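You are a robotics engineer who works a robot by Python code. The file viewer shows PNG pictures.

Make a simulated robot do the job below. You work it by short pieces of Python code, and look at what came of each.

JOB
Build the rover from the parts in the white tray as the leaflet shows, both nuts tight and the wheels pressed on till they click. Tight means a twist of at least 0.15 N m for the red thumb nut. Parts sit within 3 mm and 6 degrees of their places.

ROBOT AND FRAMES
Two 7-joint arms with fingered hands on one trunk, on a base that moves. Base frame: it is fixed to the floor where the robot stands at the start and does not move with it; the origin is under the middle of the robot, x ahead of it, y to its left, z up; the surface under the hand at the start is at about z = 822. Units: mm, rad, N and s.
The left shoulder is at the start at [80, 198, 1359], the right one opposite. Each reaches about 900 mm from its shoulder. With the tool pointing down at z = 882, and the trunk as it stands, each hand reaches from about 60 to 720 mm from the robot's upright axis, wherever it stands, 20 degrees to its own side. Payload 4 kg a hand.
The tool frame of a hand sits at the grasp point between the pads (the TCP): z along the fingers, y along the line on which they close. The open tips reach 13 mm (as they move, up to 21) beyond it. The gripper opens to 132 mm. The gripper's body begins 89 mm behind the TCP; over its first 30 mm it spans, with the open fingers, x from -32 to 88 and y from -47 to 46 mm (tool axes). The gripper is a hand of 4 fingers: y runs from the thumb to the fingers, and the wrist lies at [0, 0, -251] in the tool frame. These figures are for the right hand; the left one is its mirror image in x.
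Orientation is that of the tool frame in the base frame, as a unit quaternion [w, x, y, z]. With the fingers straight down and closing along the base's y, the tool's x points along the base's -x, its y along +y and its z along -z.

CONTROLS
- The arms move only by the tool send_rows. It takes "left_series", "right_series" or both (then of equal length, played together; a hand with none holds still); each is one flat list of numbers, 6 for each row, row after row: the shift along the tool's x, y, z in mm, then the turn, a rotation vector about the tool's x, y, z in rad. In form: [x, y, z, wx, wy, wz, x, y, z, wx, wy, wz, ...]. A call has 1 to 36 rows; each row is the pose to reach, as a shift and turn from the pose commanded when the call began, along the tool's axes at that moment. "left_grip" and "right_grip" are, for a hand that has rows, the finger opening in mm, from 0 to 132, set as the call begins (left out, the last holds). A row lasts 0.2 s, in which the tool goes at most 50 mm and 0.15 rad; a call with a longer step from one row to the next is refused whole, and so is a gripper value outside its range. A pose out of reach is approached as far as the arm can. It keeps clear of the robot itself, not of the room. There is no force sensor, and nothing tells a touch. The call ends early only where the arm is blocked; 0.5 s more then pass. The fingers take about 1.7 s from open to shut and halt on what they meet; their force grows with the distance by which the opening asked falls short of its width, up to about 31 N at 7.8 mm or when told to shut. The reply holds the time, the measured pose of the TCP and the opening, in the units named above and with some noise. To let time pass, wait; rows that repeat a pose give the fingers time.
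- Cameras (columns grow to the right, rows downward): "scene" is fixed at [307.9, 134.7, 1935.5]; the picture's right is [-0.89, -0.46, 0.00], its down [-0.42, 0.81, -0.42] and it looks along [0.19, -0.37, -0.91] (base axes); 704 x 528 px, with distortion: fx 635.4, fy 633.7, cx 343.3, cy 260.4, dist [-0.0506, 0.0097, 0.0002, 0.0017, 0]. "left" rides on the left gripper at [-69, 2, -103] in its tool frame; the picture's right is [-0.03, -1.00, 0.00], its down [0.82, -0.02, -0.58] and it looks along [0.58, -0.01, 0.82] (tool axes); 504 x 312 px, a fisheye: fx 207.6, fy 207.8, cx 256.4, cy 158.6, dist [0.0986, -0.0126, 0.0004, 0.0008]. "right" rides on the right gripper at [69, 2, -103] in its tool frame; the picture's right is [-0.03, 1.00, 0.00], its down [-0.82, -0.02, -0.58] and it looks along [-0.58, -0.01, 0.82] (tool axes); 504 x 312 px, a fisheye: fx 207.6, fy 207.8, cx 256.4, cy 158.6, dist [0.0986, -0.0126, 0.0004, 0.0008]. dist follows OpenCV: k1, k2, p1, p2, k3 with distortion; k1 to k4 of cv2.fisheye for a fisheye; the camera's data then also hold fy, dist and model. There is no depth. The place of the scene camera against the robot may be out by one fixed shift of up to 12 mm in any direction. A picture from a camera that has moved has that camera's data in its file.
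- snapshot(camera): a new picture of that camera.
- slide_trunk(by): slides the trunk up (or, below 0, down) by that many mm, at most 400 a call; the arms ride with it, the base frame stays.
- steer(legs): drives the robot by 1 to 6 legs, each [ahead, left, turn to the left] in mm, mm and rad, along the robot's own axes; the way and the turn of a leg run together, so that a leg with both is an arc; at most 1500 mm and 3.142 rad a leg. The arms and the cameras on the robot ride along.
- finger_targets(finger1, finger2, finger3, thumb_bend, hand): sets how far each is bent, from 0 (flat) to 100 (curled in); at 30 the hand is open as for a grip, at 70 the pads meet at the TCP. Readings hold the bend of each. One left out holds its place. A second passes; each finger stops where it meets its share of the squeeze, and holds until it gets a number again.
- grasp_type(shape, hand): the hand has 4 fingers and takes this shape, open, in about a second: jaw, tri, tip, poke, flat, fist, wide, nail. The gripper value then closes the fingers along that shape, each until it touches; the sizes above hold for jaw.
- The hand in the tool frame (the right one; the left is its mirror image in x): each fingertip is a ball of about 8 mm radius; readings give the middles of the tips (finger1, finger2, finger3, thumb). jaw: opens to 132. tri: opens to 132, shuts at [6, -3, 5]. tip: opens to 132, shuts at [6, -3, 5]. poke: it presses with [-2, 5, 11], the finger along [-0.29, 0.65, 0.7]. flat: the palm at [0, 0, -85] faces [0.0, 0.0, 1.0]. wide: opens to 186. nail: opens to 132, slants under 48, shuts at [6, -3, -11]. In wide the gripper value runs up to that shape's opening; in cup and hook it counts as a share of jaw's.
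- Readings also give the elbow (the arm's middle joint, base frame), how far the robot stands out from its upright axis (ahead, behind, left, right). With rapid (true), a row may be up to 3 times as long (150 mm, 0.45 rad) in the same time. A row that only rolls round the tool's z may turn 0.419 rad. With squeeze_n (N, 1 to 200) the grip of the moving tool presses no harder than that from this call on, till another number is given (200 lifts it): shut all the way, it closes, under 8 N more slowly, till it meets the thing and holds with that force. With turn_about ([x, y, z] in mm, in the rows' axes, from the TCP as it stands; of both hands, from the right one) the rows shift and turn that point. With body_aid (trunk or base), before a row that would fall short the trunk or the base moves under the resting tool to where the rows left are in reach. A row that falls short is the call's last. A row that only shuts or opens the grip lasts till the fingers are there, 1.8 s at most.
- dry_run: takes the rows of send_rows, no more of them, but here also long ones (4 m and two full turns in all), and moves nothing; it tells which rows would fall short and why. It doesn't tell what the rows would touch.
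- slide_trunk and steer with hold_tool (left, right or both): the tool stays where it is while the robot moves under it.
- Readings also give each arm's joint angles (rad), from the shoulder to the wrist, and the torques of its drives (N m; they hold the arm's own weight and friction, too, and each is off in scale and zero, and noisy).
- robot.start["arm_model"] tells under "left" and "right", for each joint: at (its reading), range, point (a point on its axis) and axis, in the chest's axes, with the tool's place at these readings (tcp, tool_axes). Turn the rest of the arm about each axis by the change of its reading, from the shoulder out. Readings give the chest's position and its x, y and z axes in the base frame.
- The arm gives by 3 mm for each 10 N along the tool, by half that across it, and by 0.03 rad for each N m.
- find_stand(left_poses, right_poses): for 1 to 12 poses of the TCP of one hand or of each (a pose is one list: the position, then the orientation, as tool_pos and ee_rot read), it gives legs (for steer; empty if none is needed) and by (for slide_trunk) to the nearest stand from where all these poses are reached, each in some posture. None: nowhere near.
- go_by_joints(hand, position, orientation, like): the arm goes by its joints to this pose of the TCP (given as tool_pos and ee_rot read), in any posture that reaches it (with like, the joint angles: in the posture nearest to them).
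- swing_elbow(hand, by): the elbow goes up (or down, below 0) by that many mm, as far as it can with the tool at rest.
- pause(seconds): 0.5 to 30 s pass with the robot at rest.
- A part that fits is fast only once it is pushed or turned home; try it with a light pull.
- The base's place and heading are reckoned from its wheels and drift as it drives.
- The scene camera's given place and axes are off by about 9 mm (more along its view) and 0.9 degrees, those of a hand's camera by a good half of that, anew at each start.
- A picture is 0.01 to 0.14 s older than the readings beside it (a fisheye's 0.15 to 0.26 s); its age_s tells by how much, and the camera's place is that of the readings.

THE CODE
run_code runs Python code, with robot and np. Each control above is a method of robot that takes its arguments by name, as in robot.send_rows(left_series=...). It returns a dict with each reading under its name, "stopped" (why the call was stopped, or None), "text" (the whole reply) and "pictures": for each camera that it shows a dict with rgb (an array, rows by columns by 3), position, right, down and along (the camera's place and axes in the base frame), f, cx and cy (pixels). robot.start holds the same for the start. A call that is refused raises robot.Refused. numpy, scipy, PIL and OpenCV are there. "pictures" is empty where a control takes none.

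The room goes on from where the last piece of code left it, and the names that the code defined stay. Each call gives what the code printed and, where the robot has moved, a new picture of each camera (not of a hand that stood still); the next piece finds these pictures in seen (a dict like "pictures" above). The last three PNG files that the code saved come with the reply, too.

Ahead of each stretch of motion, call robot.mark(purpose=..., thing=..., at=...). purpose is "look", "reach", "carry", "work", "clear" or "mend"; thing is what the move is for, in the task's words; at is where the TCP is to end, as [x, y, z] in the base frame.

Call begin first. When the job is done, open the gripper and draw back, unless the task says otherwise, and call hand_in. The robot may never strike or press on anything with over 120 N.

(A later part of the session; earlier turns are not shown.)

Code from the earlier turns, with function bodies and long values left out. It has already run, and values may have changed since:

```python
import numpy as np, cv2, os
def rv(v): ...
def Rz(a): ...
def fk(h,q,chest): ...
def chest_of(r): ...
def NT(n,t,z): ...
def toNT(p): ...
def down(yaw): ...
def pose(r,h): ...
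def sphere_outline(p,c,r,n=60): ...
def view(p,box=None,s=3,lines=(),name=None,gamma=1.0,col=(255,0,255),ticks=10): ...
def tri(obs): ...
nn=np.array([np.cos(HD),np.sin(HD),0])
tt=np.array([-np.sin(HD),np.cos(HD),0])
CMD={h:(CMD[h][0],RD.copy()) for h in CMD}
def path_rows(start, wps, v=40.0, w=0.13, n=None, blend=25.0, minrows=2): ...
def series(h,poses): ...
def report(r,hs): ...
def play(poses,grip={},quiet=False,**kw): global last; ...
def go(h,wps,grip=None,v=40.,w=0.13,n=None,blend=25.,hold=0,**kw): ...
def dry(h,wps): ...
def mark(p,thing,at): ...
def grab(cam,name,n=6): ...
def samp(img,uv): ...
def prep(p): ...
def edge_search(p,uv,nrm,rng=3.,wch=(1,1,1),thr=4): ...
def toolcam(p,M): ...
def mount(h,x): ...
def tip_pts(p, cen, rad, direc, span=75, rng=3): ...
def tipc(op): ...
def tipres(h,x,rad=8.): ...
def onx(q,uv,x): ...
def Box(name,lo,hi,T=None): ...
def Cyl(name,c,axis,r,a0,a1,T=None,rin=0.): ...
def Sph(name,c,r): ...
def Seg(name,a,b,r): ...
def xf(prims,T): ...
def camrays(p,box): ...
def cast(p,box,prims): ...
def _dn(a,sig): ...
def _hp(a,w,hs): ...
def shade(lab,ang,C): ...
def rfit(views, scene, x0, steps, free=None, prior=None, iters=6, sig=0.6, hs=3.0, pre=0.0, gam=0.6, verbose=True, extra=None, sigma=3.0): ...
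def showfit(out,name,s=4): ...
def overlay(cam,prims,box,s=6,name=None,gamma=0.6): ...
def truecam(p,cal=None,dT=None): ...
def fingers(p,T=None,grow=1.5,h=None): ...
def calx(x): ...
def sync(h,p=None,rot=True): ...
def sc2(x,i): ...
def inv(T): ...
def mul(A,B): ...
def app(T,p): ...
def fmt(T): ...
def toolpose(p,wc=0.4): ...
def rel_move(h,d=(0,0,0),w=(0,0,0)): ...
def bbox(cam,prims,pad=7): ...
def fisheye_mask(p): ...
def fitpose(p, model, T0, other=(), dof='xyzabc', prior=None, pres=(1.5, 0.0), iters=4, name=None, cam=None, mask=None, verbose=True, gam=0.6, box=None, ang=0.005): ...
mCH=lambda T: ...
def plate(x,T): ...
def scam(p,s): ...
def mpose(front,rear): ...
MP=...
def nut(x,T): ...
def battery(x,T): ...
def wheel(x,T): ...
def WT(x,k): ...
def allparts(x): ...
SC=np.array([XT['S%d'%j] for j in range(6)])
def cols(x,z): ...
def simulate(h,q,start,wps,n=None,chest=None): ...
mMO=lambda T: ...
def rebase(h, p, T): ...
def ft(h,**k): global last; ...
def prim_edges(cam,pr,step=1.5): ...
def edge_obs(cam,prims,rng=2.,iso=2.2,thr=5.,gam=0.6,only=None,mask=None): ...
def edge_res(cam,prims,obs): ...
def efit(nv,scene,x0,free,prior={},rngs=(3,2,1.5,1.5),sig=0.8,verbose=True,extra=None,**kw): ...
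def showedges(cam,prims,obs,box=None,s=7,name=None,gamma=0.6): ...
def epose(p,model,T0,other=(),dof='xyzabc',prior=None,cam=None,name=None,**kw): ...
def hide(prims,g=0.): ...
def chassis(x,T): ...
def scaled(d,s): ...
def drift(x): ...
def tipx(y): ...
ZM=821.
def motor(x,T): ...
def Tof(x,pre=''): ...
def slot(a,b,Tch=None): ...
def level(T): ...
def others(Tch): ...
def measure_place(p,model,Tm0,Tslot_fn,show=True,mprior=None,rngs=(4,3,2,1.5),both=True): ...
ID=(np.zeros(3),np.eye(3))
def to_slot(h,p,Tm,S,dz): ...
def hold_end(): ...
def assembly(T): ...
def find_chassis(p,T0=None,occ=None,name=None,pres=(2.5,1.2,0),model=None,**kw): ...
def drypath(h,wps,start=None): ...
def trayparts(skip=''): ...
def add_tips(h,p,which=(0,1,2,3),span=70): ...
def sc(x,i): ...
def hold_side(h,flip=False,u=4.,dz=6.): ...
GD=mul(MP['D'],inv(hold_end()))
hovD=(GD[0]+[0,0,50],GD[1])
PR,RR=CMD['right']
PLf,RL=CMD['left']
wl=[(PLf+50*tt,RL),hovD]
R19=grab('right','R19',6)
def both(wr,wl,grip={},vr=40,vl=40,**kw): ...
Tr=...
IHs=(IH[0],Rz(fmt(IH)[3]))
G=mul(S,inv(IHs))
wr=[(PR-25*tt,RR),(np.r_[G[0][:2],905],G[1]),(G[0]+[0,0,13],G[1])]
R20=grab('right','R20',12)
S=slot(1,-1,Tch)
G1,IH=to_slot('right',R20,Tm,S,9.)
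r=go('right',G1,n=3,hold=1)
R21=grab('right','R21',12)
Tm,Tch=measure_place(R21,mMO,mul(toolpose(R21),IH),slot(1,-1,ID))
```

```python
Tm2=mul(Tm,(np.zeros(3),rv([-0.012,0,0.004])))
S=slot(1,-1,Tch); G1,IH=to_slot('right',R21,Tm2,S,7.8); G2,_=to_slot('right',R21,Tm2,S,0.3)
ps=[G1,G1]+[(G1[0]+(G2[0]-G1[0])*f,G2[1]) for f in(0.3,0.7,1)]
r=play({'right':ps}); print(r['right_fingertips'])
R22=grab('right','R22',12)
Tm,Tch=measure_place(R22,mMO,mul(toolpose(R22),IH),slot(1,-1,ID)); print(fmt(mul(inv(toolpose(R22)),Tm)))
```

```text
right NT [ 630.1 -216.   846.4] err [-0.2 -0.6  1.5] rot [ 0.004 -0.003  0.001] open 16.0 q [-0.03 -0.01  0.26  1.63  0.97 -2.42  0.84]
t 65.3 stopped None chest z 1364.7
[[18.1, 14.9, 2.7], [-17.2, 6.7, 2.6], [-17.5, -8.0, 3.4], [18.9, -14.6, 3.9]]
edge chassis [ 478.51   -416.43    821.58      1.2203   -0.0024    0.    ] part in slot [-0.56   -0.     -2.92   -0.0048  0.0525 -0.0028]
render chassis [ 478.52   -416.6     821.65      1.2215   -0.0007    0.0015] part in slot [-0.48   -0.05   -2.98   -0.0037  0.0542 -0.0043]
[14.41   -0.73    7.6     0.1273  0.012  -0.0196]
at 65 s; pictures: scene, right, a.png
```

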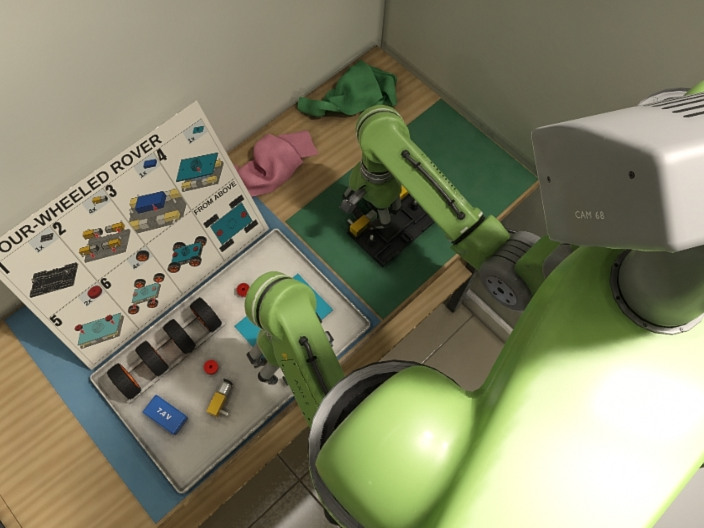

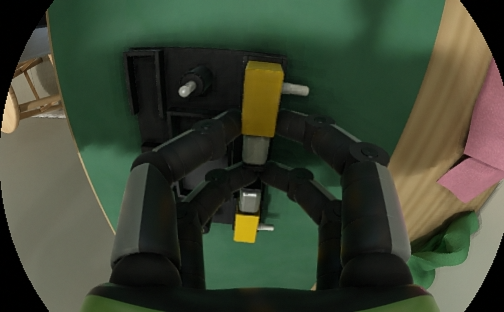

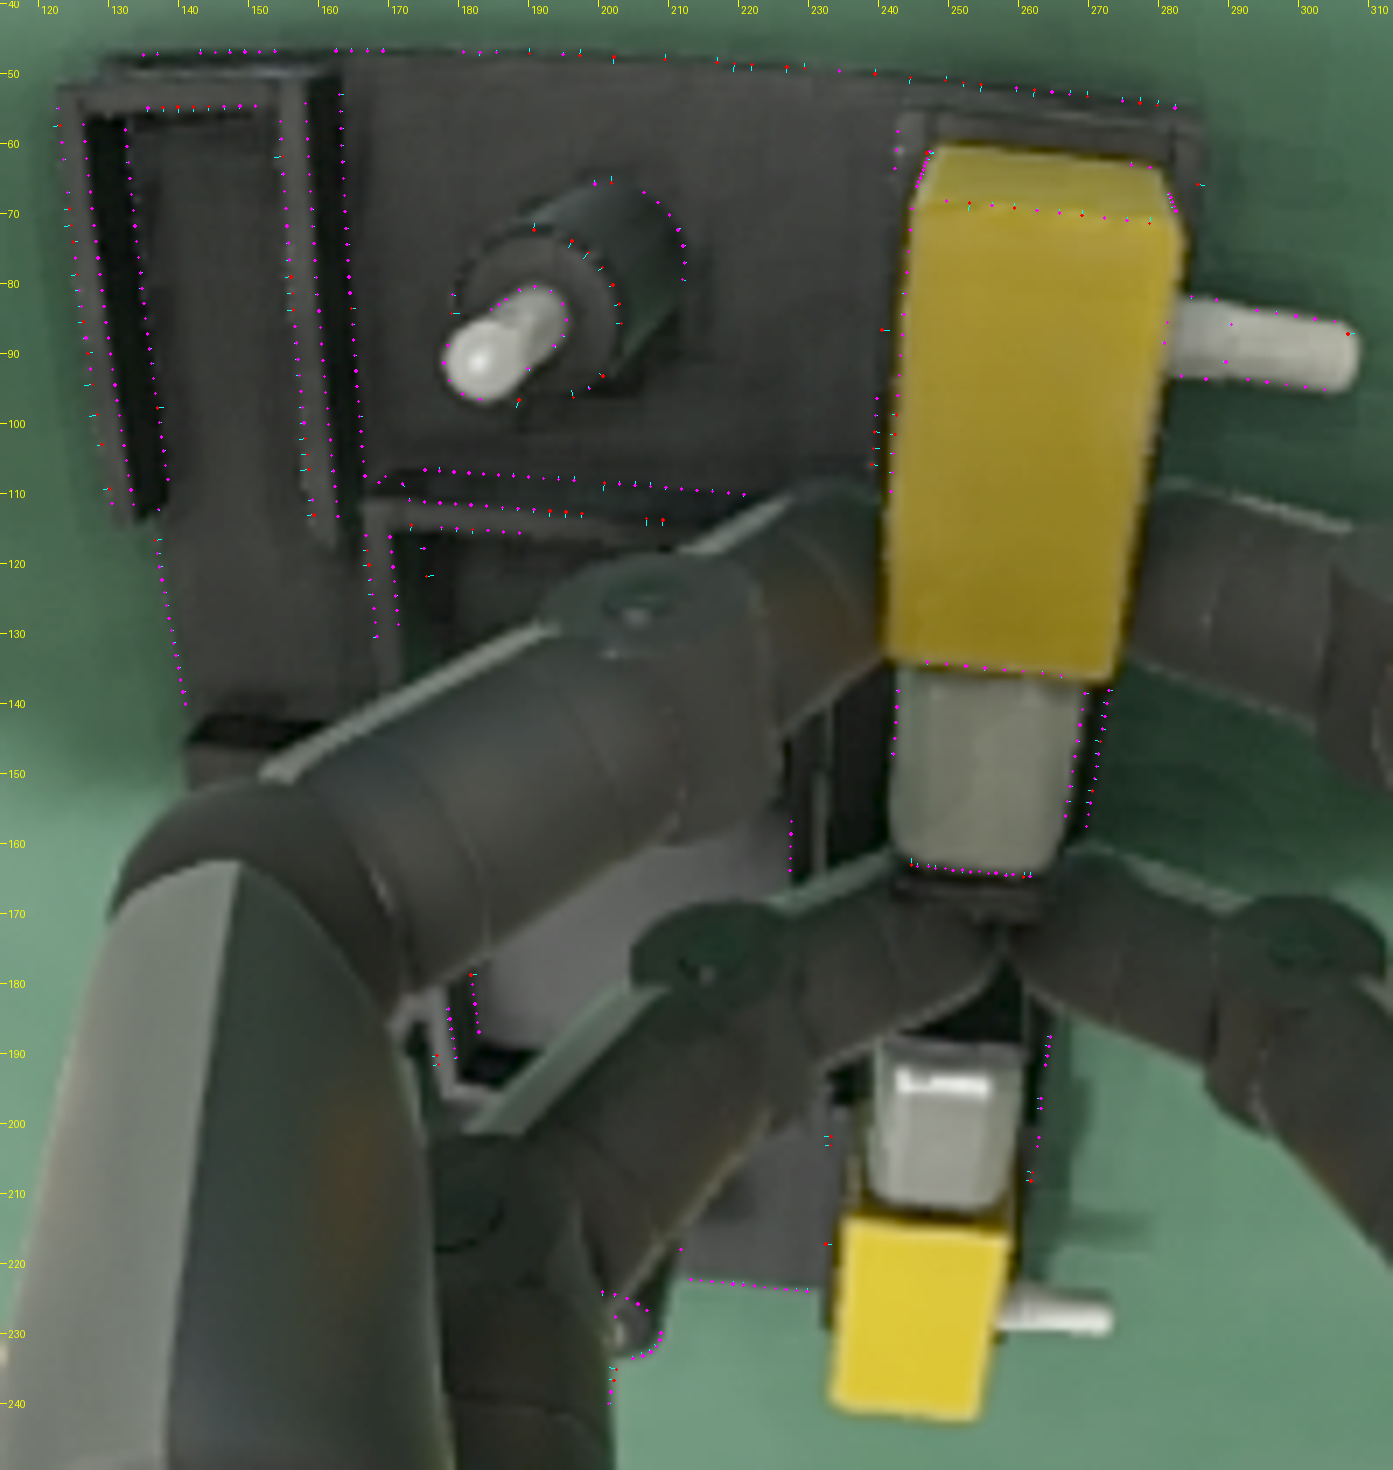

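```python
P0,Ra=CMD['right']; mark('clear','motor',P0+[0,0,70])
r=play({'right':[(P0+[0,0,1.],Ra)]*3},{'right':30},quiet=True); print(r['right_fingertips'])
r=go('right',[(P0+[0,0,35],Ra),(P0+[0,0,65]-12*nn,Ra)],v=30)
R23=grab('right','R23',12)
Tch=find_chassis(R23,occ=fingers(R23)+hide(mMO(slot(1,-1)),2)); print(fmt(Tch))
Tm=epose(R23,mMO,slot(1,-1,Tch),fingers(R23),iso=1.8); print(fmt(mul(inv(slot(1,-1,Tch)),Tm)))
overlay(truecam(R23),assembly(Tch)+mMO(slot(1,-1,Tch)),(140,20,330,220),6,'a.png')
```

```text
[[18.1, 23.0, 4.9], [-17.7, 19.4, 4.0], [-18.4, -21.4, 4.4], [18.2, -24.9, 5.4]]
right NT [ 617.6 -216.   910. ] err [-0.7 -0.6  0.1] rot [ 0.002  0.    -0.   ] open 28.6 q [-0.03 -0.17  0.58  1.61  1.28 -2.79  1.16]
t 67.9 stopped None chest z 1364.4
rms [10.0] laststep 0.13 x=-0.1848±0.038  y=1.048±0.025  z=1.363±0.059  a=0.005553±0.00038  b=0.0007326±0.00069  c=-0.00097±0.00076
[ 476.77   -418.08    822.36      1.2218   -0.001     0.0007]
edge rms [(108, 0.45)] x=2.832±0.55  y=-3.131±0.17  z=-8.813±1.4  a=0.005939±0.0081  b=0.3272±0.029  c=0.05704±0.025
[ 2.83   -3.13   -8.81    0.0151  0.0551  0.3277]
at 68 s; pictures: scene, right, a.png
```

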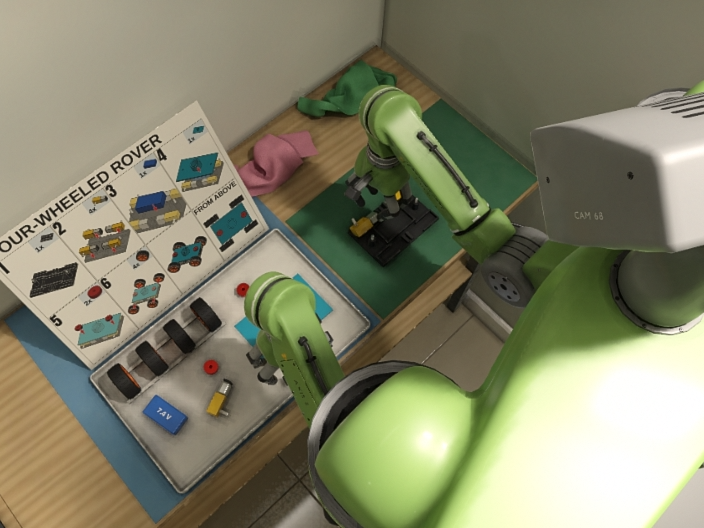

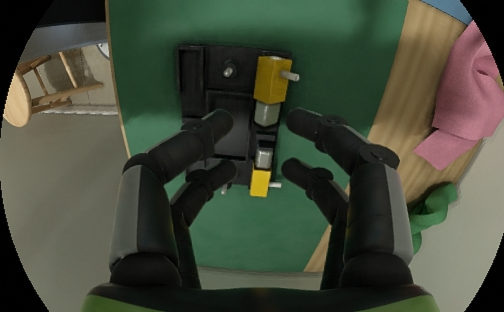

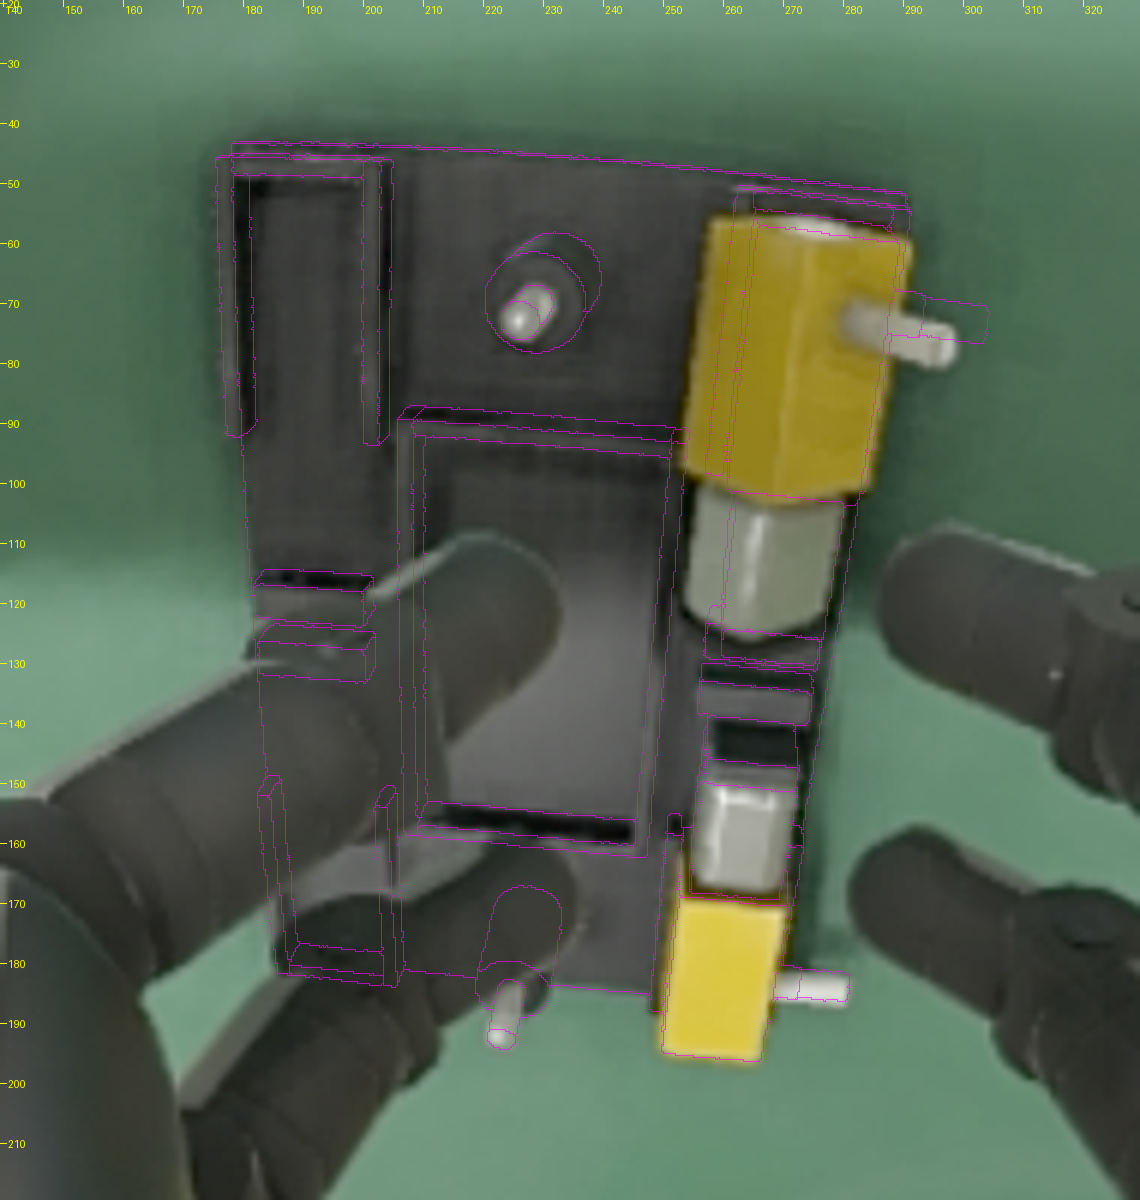

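```python
S23=grab('scene','S23',8); L23=grab('left','L23',8)
best=None
for roll in(-0.5,-0.7,-0.9):
    T0=mul(slot(1,-1,Tch),(np.array([0,-3.,-3.5]),rv([roll,0,0])))
    T=fitpose(R23,mMO,T0,fingers(R23),pres=(2,1,0),prior=dict(a=0.05,c=0.05),name='b.png',verbose=False)
    T=epose(R23,mMO,T,fingers(R23),iso=1.8,prior=dict(c=0.05),rngs=(2,1.5),name='c.png'); d=mul(inv(slot(1,-1,Tch)),T); print(roll,fmt(d))
Tm=T
cor=np.array([[x_,a*9.4,b*11] for x_ in(0,37) for a in(1,-1) for b in(1,-1)]); print(app(mul(inv(Tch),Tm),cor).round(1))
overlay(scam(S23,SC),assembly(Tch)+mMO(Tm),(335,195,410,270),14,'a.png',gamma=0.5)
```

```text
edge rms [(173, 0.24)] x=0.1324±0.4  y=0.2953±0.51  z=-1.09±0.78  a=-0.01208±0.0098  b=-0.09402±0.014  c=-0.04086±0.014
-0.5 [-0.8    -2.32    0.37    0.0313 -0.01   -0.7542]
edge rms [(170, 0.23)] x=0.03656±0.38  y=0.4572±0.59  z=-1.127±0.75  a=-0.005405±0.011  b=-0.04268±0.014  c=-0.02357±0.014
-0.7 [-0.9    -2.3     0.66    0.0293 -0.0135 -0.7852]
edge rms [(177, 0.29)] x=0.198±0.37  y=0.842±0.58  z=-1.725±0.71  a=-0.003043±0.011  b=-0.03108±0.014  c=-0.02583±0.013
-0.9 [-0.83   -2.27    0.51    0.0264 -0.0103 -0.7896]
[[ 34.7 -50.   13.4]
 [ 35.3 -34.4  28.9]
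 [ 34.9 -36.8   0.1]
 [ 35.5 -21.1  15.6]
 [ 71.7 -51.   13. ]
 [ 72.2 -35.4  28.5]
 [ 71.9 -37.7  -0.3]
 [ 72.5 -22.1  15.2]]
at 68 s; pictures: b.png, c.png, a.png
```

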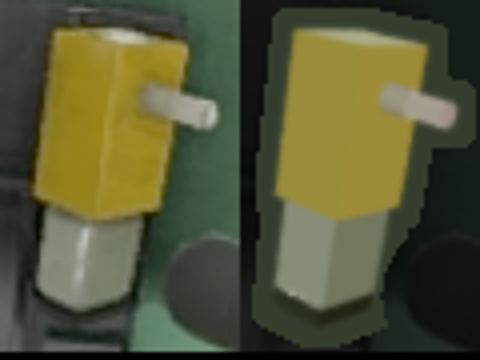

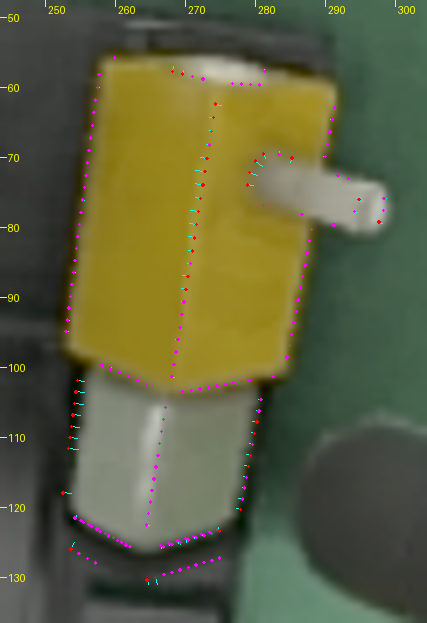

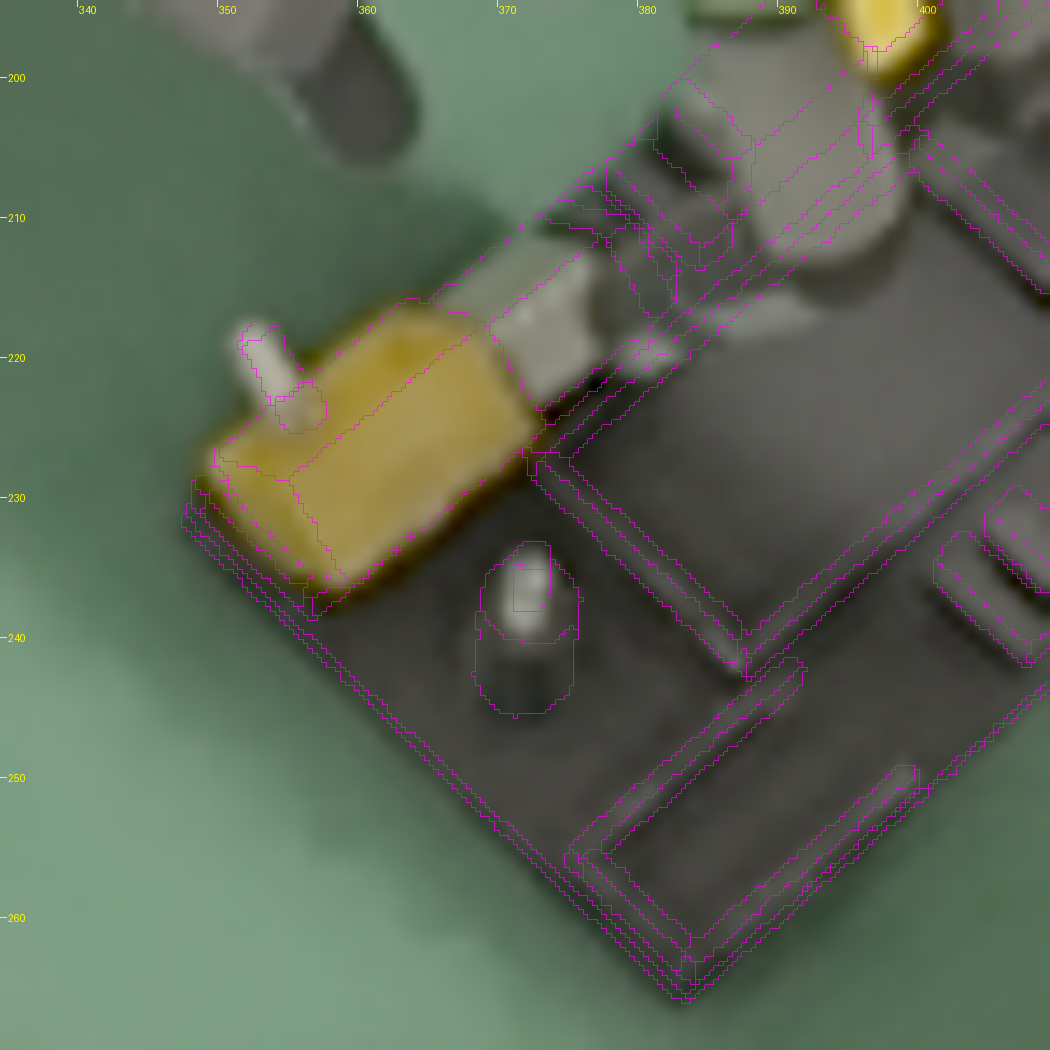

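```python
TC=level((np.r_[(Tch[0][:2]*2+np.array([478.3,-416.6]))/3,ZM],Tch[1]))
def rolled(th,dw=0.,dz=0.,Tch_=None,du=0.):
    # motor pose in pocket (1,-1) rolled by th, resting on both wall edges
    s,c=np.sin(th),np.cos(th); w=28+19.8*s*s+9.4*c-11*s+dw; z=11-19.8*s*c+9.4*s+11*c+dz
    S=slot(1,-1,ID); return mul(Tch_ or TC,(np.array([S[0][0]+du,-w,z]),S[1]@rv([-th,0,0])))
print(fmt(mul(inv(slot(1,-1)),rolled(np.pi/4))))
# motor in the tool frame when the camera-side pair pinches the shaft
Rm=np.stack([[0,1,0],[-1,0,0],[0,0,1.]],1); Rm=rv([0,np.radians(7),0])@Rm
HS=(np.array([18.,0,5])-Rm@np.array([26,20.3,0.]),Rm)
for th in(np.pi/4,0):
    M=rolled(th) if th else slot(1,-1); G=mul(M,inv(HS)); print(toNT(G[0]).round(1),toNT(G[1][:,2]).round(2),toNT(G[1][:,0]).round(2),'idle',toNT(app(G,[-18,0,5])).round(1),'cam',toNT(app(G,[69,0,-103])).round())
G0=mul(rolled(np.pi/4),inv(HS)); pre=(G0[0]-30*G0[1][:,2],G0[1])
drypath('right',[pre,G0,mul(slot(1,-1),inv(HS))])
```

```text
[-0.     -1.07   -0.52    0.      0.     -0.7854]
[ 647.2 -176.3  868.1] [ 0.79 -0.01 -0.62] [-0.62  0.01 -0.79] idle [ 662.2 -176.5  879.2] cam [ 524. -175.  877.]
[ 664.3 -176.5  843.2] [ 0.12 -0.   -0.99] [-0.99  0.01 -0.12] idle [ 682.8 -176.8  840.4] cam [ 583. -175.  937.]
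22 every row is in reach
at 68 s; pictures: scene
```

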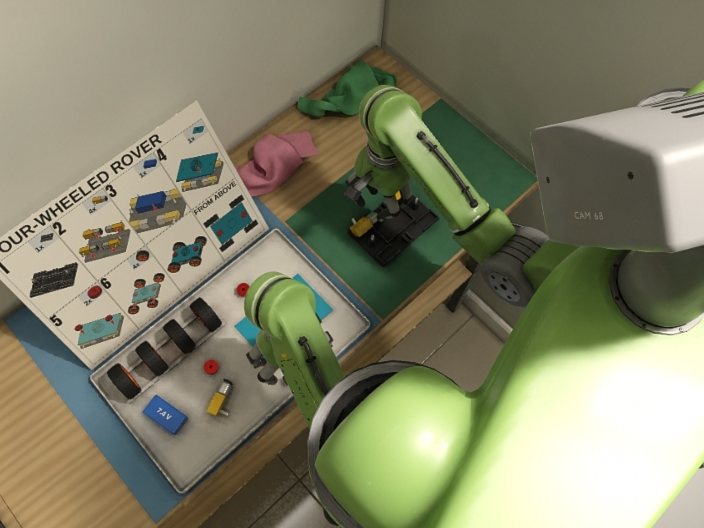

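```python
Rm=rv([0,np.radians(-3),0])@np.stack([[0,1,0],[-1,0,0],[0,0,1.]],1)
HS=(np.array([18.,0,5])-Rm@np.array([26,20.3,0.]),Rm)
G0=mul(rolled(np.pi/4,dz=1.),inv(HS)); pre=(G0[0]-20*G0[1][:,2],G0[1]); print(toNT(G0[1][:,2]).round(2),toNT(app(G0,[69,0,-103])).round())
mark('mend','motor',G0[0])
r=go('right',[pre],grip=24)
R24=grab('right','R24',12)
Tch=find_chassis(R24,occ=fingers(R24)+hide(mMO(rolled(np.pi/4)),3),name='b.png'); print(fmt(Tch))
Tm=fitpose(R24,mMO,rolled(np.pi/4,Tch_=Tch),fingers(R24)+hide(mCH(Tch)),pres=(2,1,0),prior=dict(a=0.03,c=0.03),name='c.png'); print(fmt(mul(inv(slot(1,-1,Tch)),Tm)))
Tm=epose(R24,mMO,Tm,fingers(R24)+hide(mCH(Tch)),iso=1.8,prior=dict(c=0.05),rngs=(2,1.5)); print(fmt(mul(inv(slot(1,-1,Tch)),Tm)))
overlay(truecam(R24),assembly(Tch)+mMO(Tm),(140,40,330,200),7,'a.png')
```

```text
[ 0.67 -0.01 -0.74] [ 530. -175.  898.]
right NT [ 635.8 -176.2  882.8] err [-0.9 -0.   0.3] rot [-0.003  0.001 -0.001] open 23.4 q [-0.29 -0.4   0.04  2.13  0.13 -1.27 -0.89]
t 71.4 stopped None chest z 1366.2
rms [7.0] laststep 0.04 x=0.4288±0.027  y=0.8246±0.034  z=0.6663±0.033  a=0.0001358±0.0005  b=0.003289±0.00051  c=-0.002584±0.00052
[ 476.65   -416.9     821.67      1.2219   -0.0026    0.0033]
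rms [10.5] laststep 0.23 x=-0.0613±0.059  y=1.301±0.045  z=1.339±0.11  a=0.004332±0.0014  b=0.03487±0.0024  c=0.02814±0.0042
[-0.06    0.8    -0.5    -0.0164  0.0232 -0.7507]
edge rms [(93, 0.27)] x=-0.09041±0.19  y=0.1439±0.34  z=-0.6367±0.64  a=0.0129±0.0059  b=-0.0459±0.02  c=-0.007937±0.016
[-0.17    0.47   -1.06   -0.0017  0.0266 -0.7963]
at 71 s; pictures: scene, right, b.png, c.png, a.png
```

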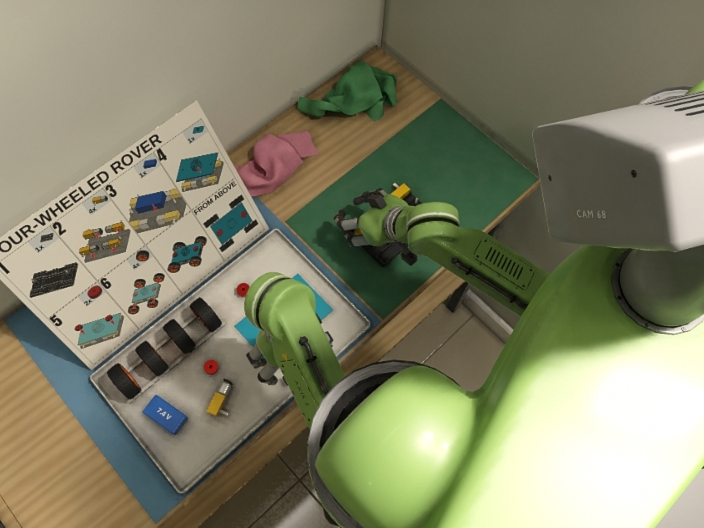

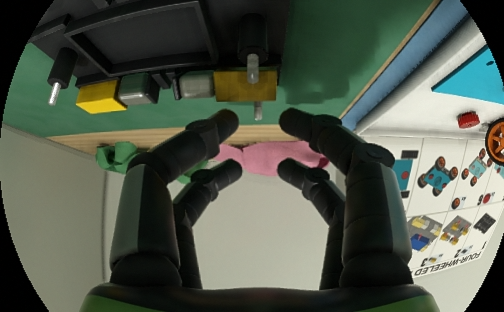

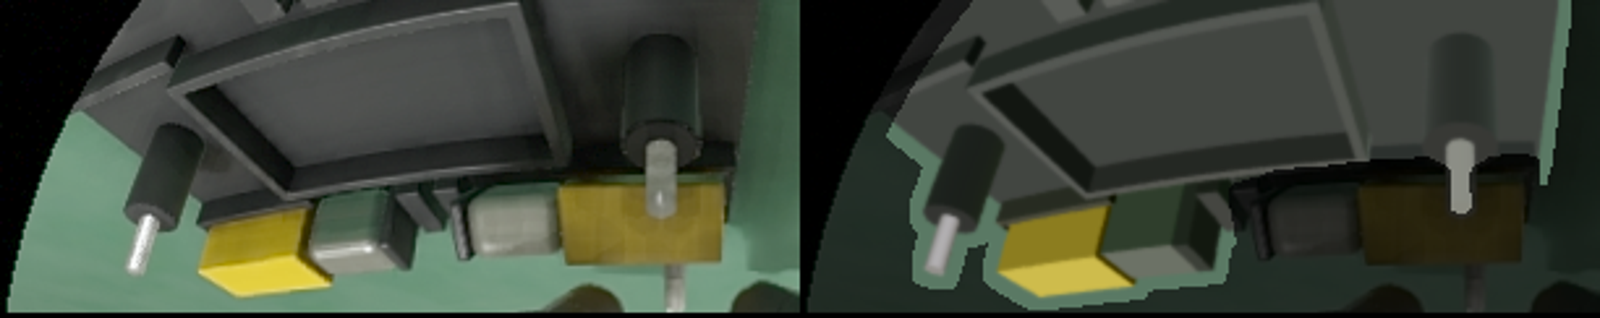

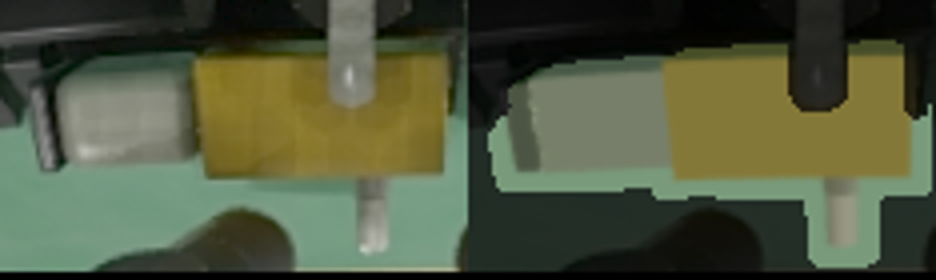

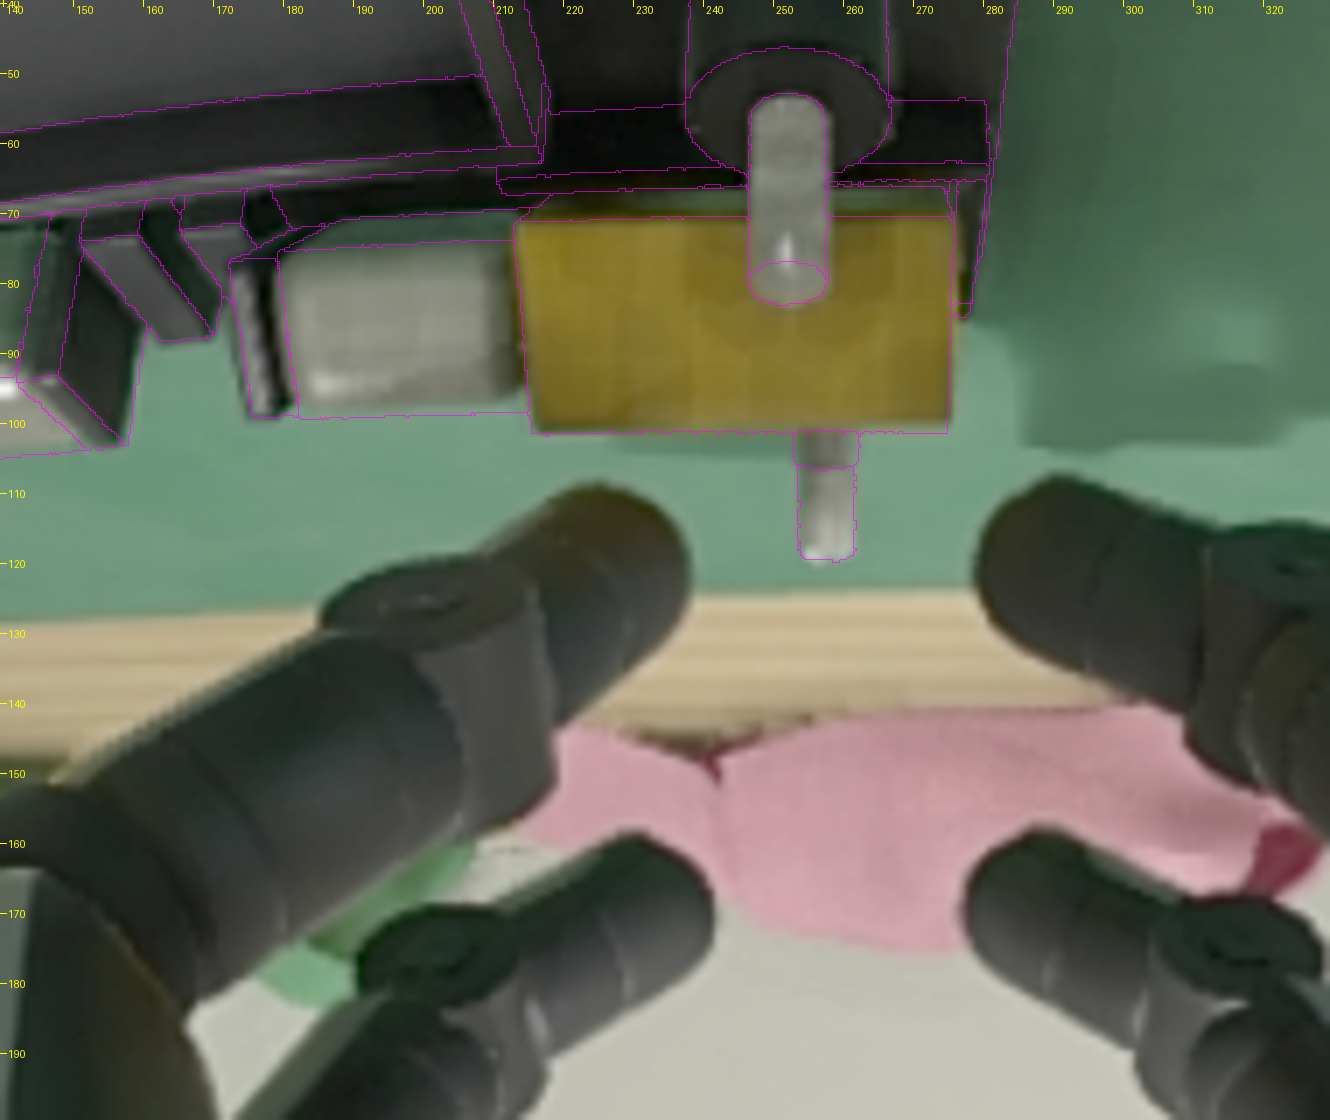

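```python
def mpose_w(w,z,th,Tch_,du=0.):
    S=slot(1,-1,ID); return mul(Tch_,(np.array([S[0][0]+du,-w,z]),S[1]@rv([-th,0,0])))
M0=mpose_w(35.8,17.9,0.78,Tch,-0.1); G=rebase('right',R24,mul(M0,inv(HS)))
r=go('right',G,v=14)
r=play({'right':[G]*4},{'right':0},squeeze_n=24); print(r['right_fingertips'])
R25=grab('right','R25',12)
Tch=find_chassis(R25,occ=fingers(R25)+hide(mMO(M0),3)); print(fmt(Tch))
Tm=epose(R25,mMO,mul(toolpose(R25),HS),fingers(R25,grow=0.5)+hide(mCH(Tch)),iso=1.8,prior=dict(c=0.05,z=1.5)); print(fmt(mul(inv(slot(1,-1,Tch)),Tm)),fmt(mul(inv(HS),mul(inv(toolpose(R25)),Tm))))
overlay(truecam(R25),assembly(Tch)+mMO(Tm),(140,40,330,200),7,'a.png')
```

```text
right NT [ 649.3 -178.2  869.9] err [-0.6 -1.7  0.7] rot [-0.002 -0.001 -0.   ] open 23.4 q [-0.26 -0.35  0.03  2.07  0.14 -1.24 -0.92]
t 72.7 stopped None chest z 1366.2
right NT [ 649.4 -177.8  870.3] err [-0.5 -1.4  1.1] rot [-0.002 -0.001 -0.   ] open 1.4 q [-0.26 -0.35  0.03  2.07  0.14 -1.24 -0.92]
t 74.4 stopped None chest z 1366.2
[[18.3, 7.1, 4.7], [-18.2, 4.0, 4.3], [-18.1, -5.7, 3.9], [17.8, -6.9, 4.2]]
rms [7.1] laststep 0.10 x=-1.309±0.024  y=0.5635±0.031  z=0.442±0.029  a=0.001885±0.00046  b=0.002914±0.0005  c=-0.003636±0.00044
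[ 476.3    -418.62    821.44      1.2237   -0.0036    0.0029]
edge rms [(79, 0.41)] x=-0.6703±0.22  y=-0.3698±0.36  z=2.964±0.54  a=-0.02612±0.0086  b=0.07553±0.029  c=0.02461±0.019
[-0.27    0.24   -1.29   -0.0337  0.0003 -0.7056] [-0.67   -0.37    2.96   -0.0252  0.0256  0.0752]
at 74 s; pictures: scene, right, a.png
```

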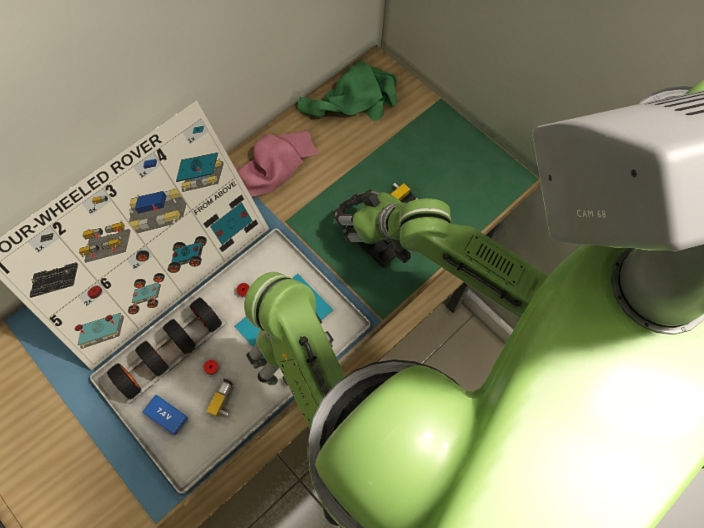

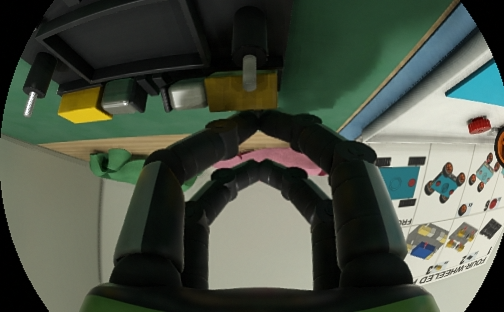

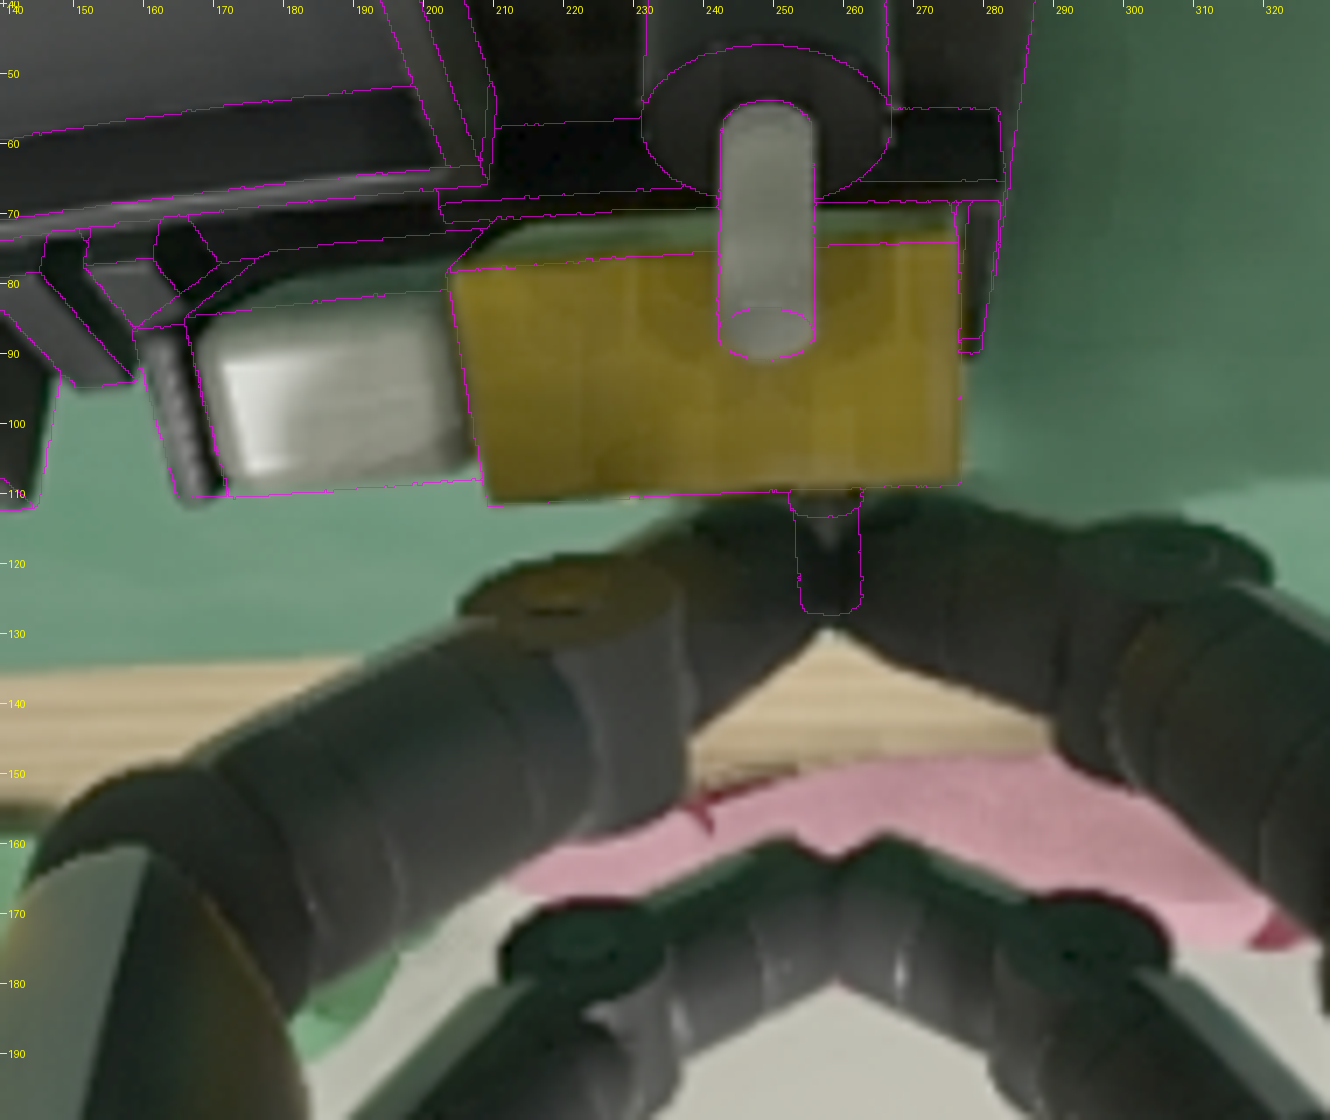

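```python
IHm=mul(HS,(np.array([-0.5,-0.3,2.3]),rv([0.03,0,-0.02])))
M0=mul(toolpose(R25),IHm); print(fmt(mul(inv(slot(1,-1,Tch)),M0)))
wps=[rebase('right',R25,mul(mpose_w(w,z,th,Tch),inv(IHm))) for w,z,th in((37.,19.5,0.66),(37.2,22.,0.4),(37.7,22.5,0.1))]
r=go('right',wps,w=0.09); print(r['right_fingertips'])
R26=grab('right','R26',12)
Tch=find_chassis(R26,occ=fingers(R26)+hide(mMO(mul(toolpose(R26),IHm)),3)); print(fmt(Tch))
Tm=epose(R26,mMO,mul(toolpose(R26),IHm),fingers(R26,grow=0.5)+hide(mCH(Tch)),iso=1.8,prior=dict(c=0.1,z=2),rngs=(5,4,3,2,1.5)); print(fmt(mul(inv(slot(1,-1,Tch)),Tm)),fmt(mul(inv(HS),mul(inv(toolpose(R26)),Tm))))
overlay(truecam(R26),assembly(Tch)+mMO(Tm),(120,20,310,180),7,'a.png')
```

```text
[-0.1    -0.17   -1.81   -0.0123 -0.014  -0.7511]
right NT [ 665.1 -177.1  855.7] err [0.3 0.1 1.3] rot [ 0.003 -0.003 -0.001] open 0.0 q [-0.14  0.05  0.21  1.62  0.82 -2.27 -0.58]
t 76.7 stopped None chest z 1367.1
[[18.4, 2.2, 2.2], [-18.2, 4.0, 4.3], [-18.1, -5.7, 3.9], [18.6, -3.5, 3.1]]
rms [8.1] laststep 0.23 x=-0.4306±0.031  y=0.2214±0.017  z=0.7815±0.049  a=0.0003089±0.00031  b=0.009881±0.00065  c=-0.002267±0.00068
[ 476.93   -417.91    821.78      1.2221   -0.0023    0.0099]
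edge rms [(92, 0.54)] x=1.617±0.56  y=-1.458±0.51  z=3.597±1.3  a=-0.05367±0.01  b=0.1806±0.024  c=0.02064±0.02
[ 1.86   -0.81   -3.17   -0.0548  0.0274  0.0732] [ 1.09   -1.9     5.85   -0.0707  0.0272  0.2099]
at 77 s; pictures: scene, right, a.png
```

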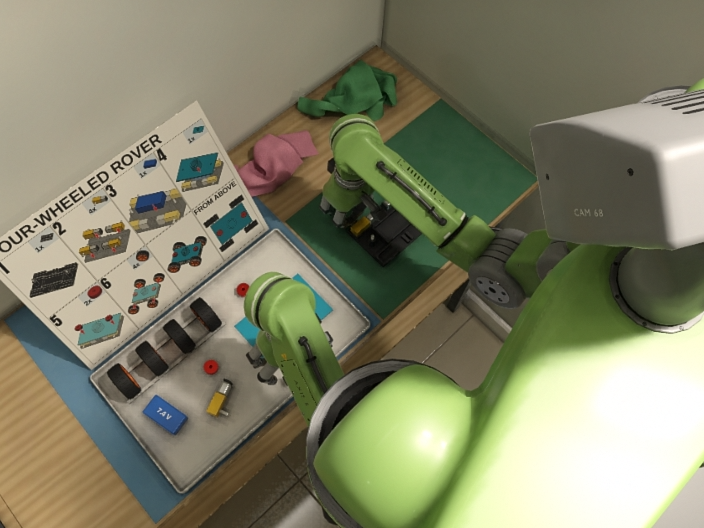

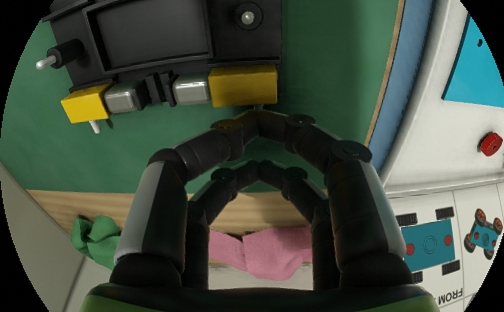

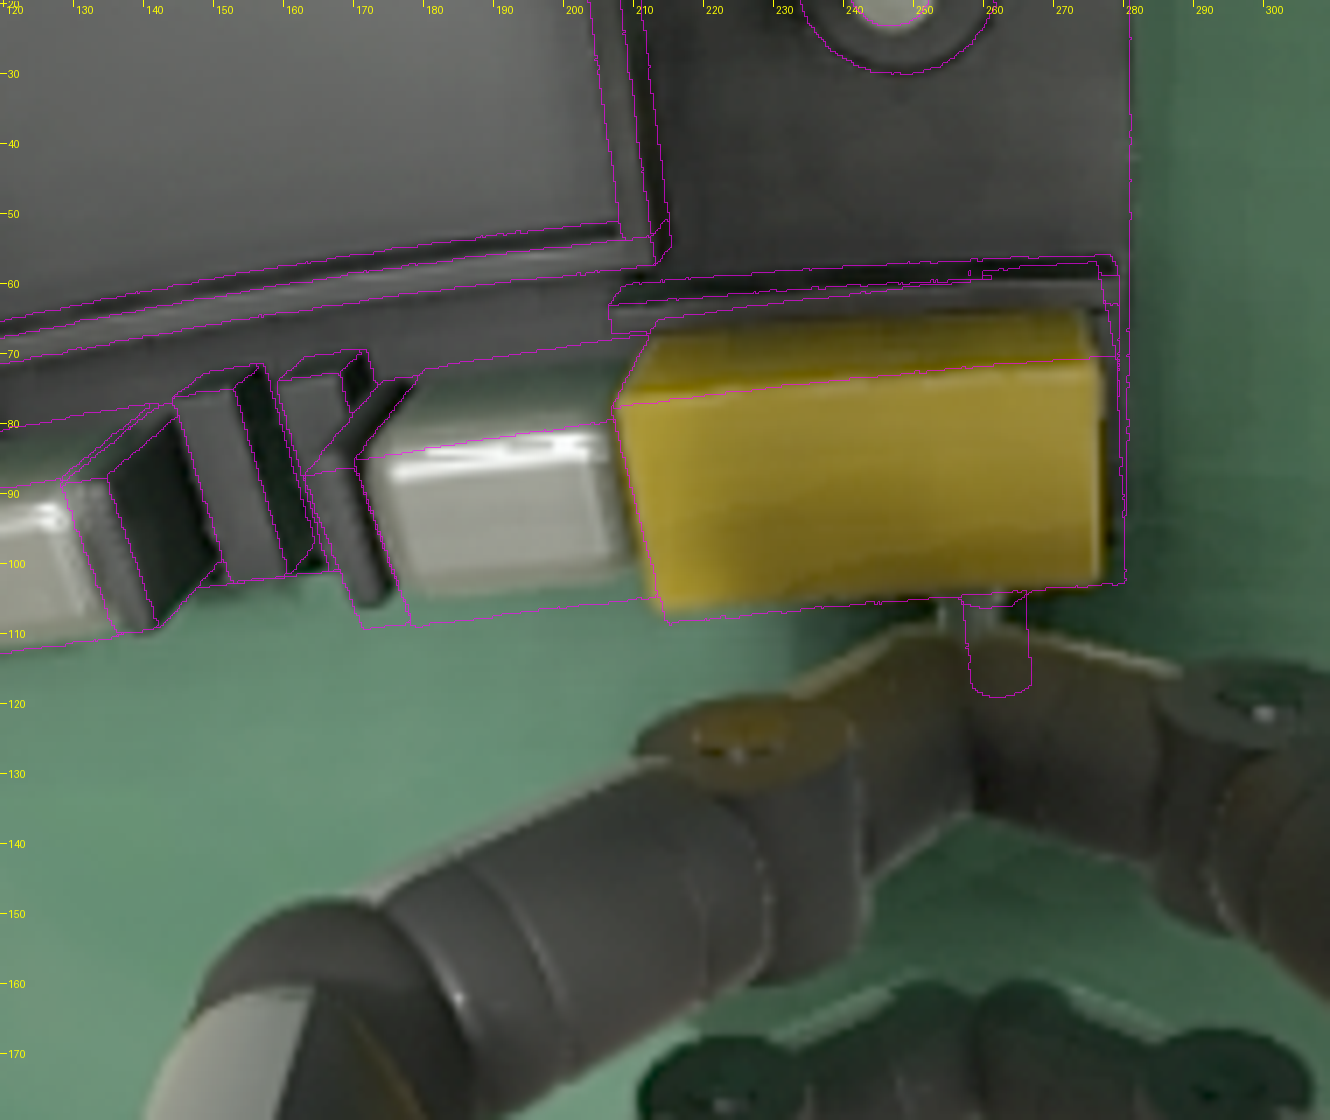

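```python
Tm=epose(R26,mMO,slot(1,-1,Tch),fingers(R26,grow=0.5)+hide(mCH(Tch)),iso=1.8,rngs=(2,1.5,1.5)); print(fmt(mul(inv(slot(1,-1,Tch)),Tm)))
overlay(truecam(R26),assembly(Tch)+mMO(slot(1,-1,Tch)),(50,30,300,150),6,'a.png')
```

```text
edge rms [(105, 0.36)] x=0.4482±0.27  y=-0.3722±0.39  z=0.2115±0.65  a=0.005534±0.0074  b=0.04471±0.019  c=-0.005457±0.016
[ 0.45   -0.37    0.21    0.0054 -0.0056  0.0447]
at 77 s; pictures: a.png
```

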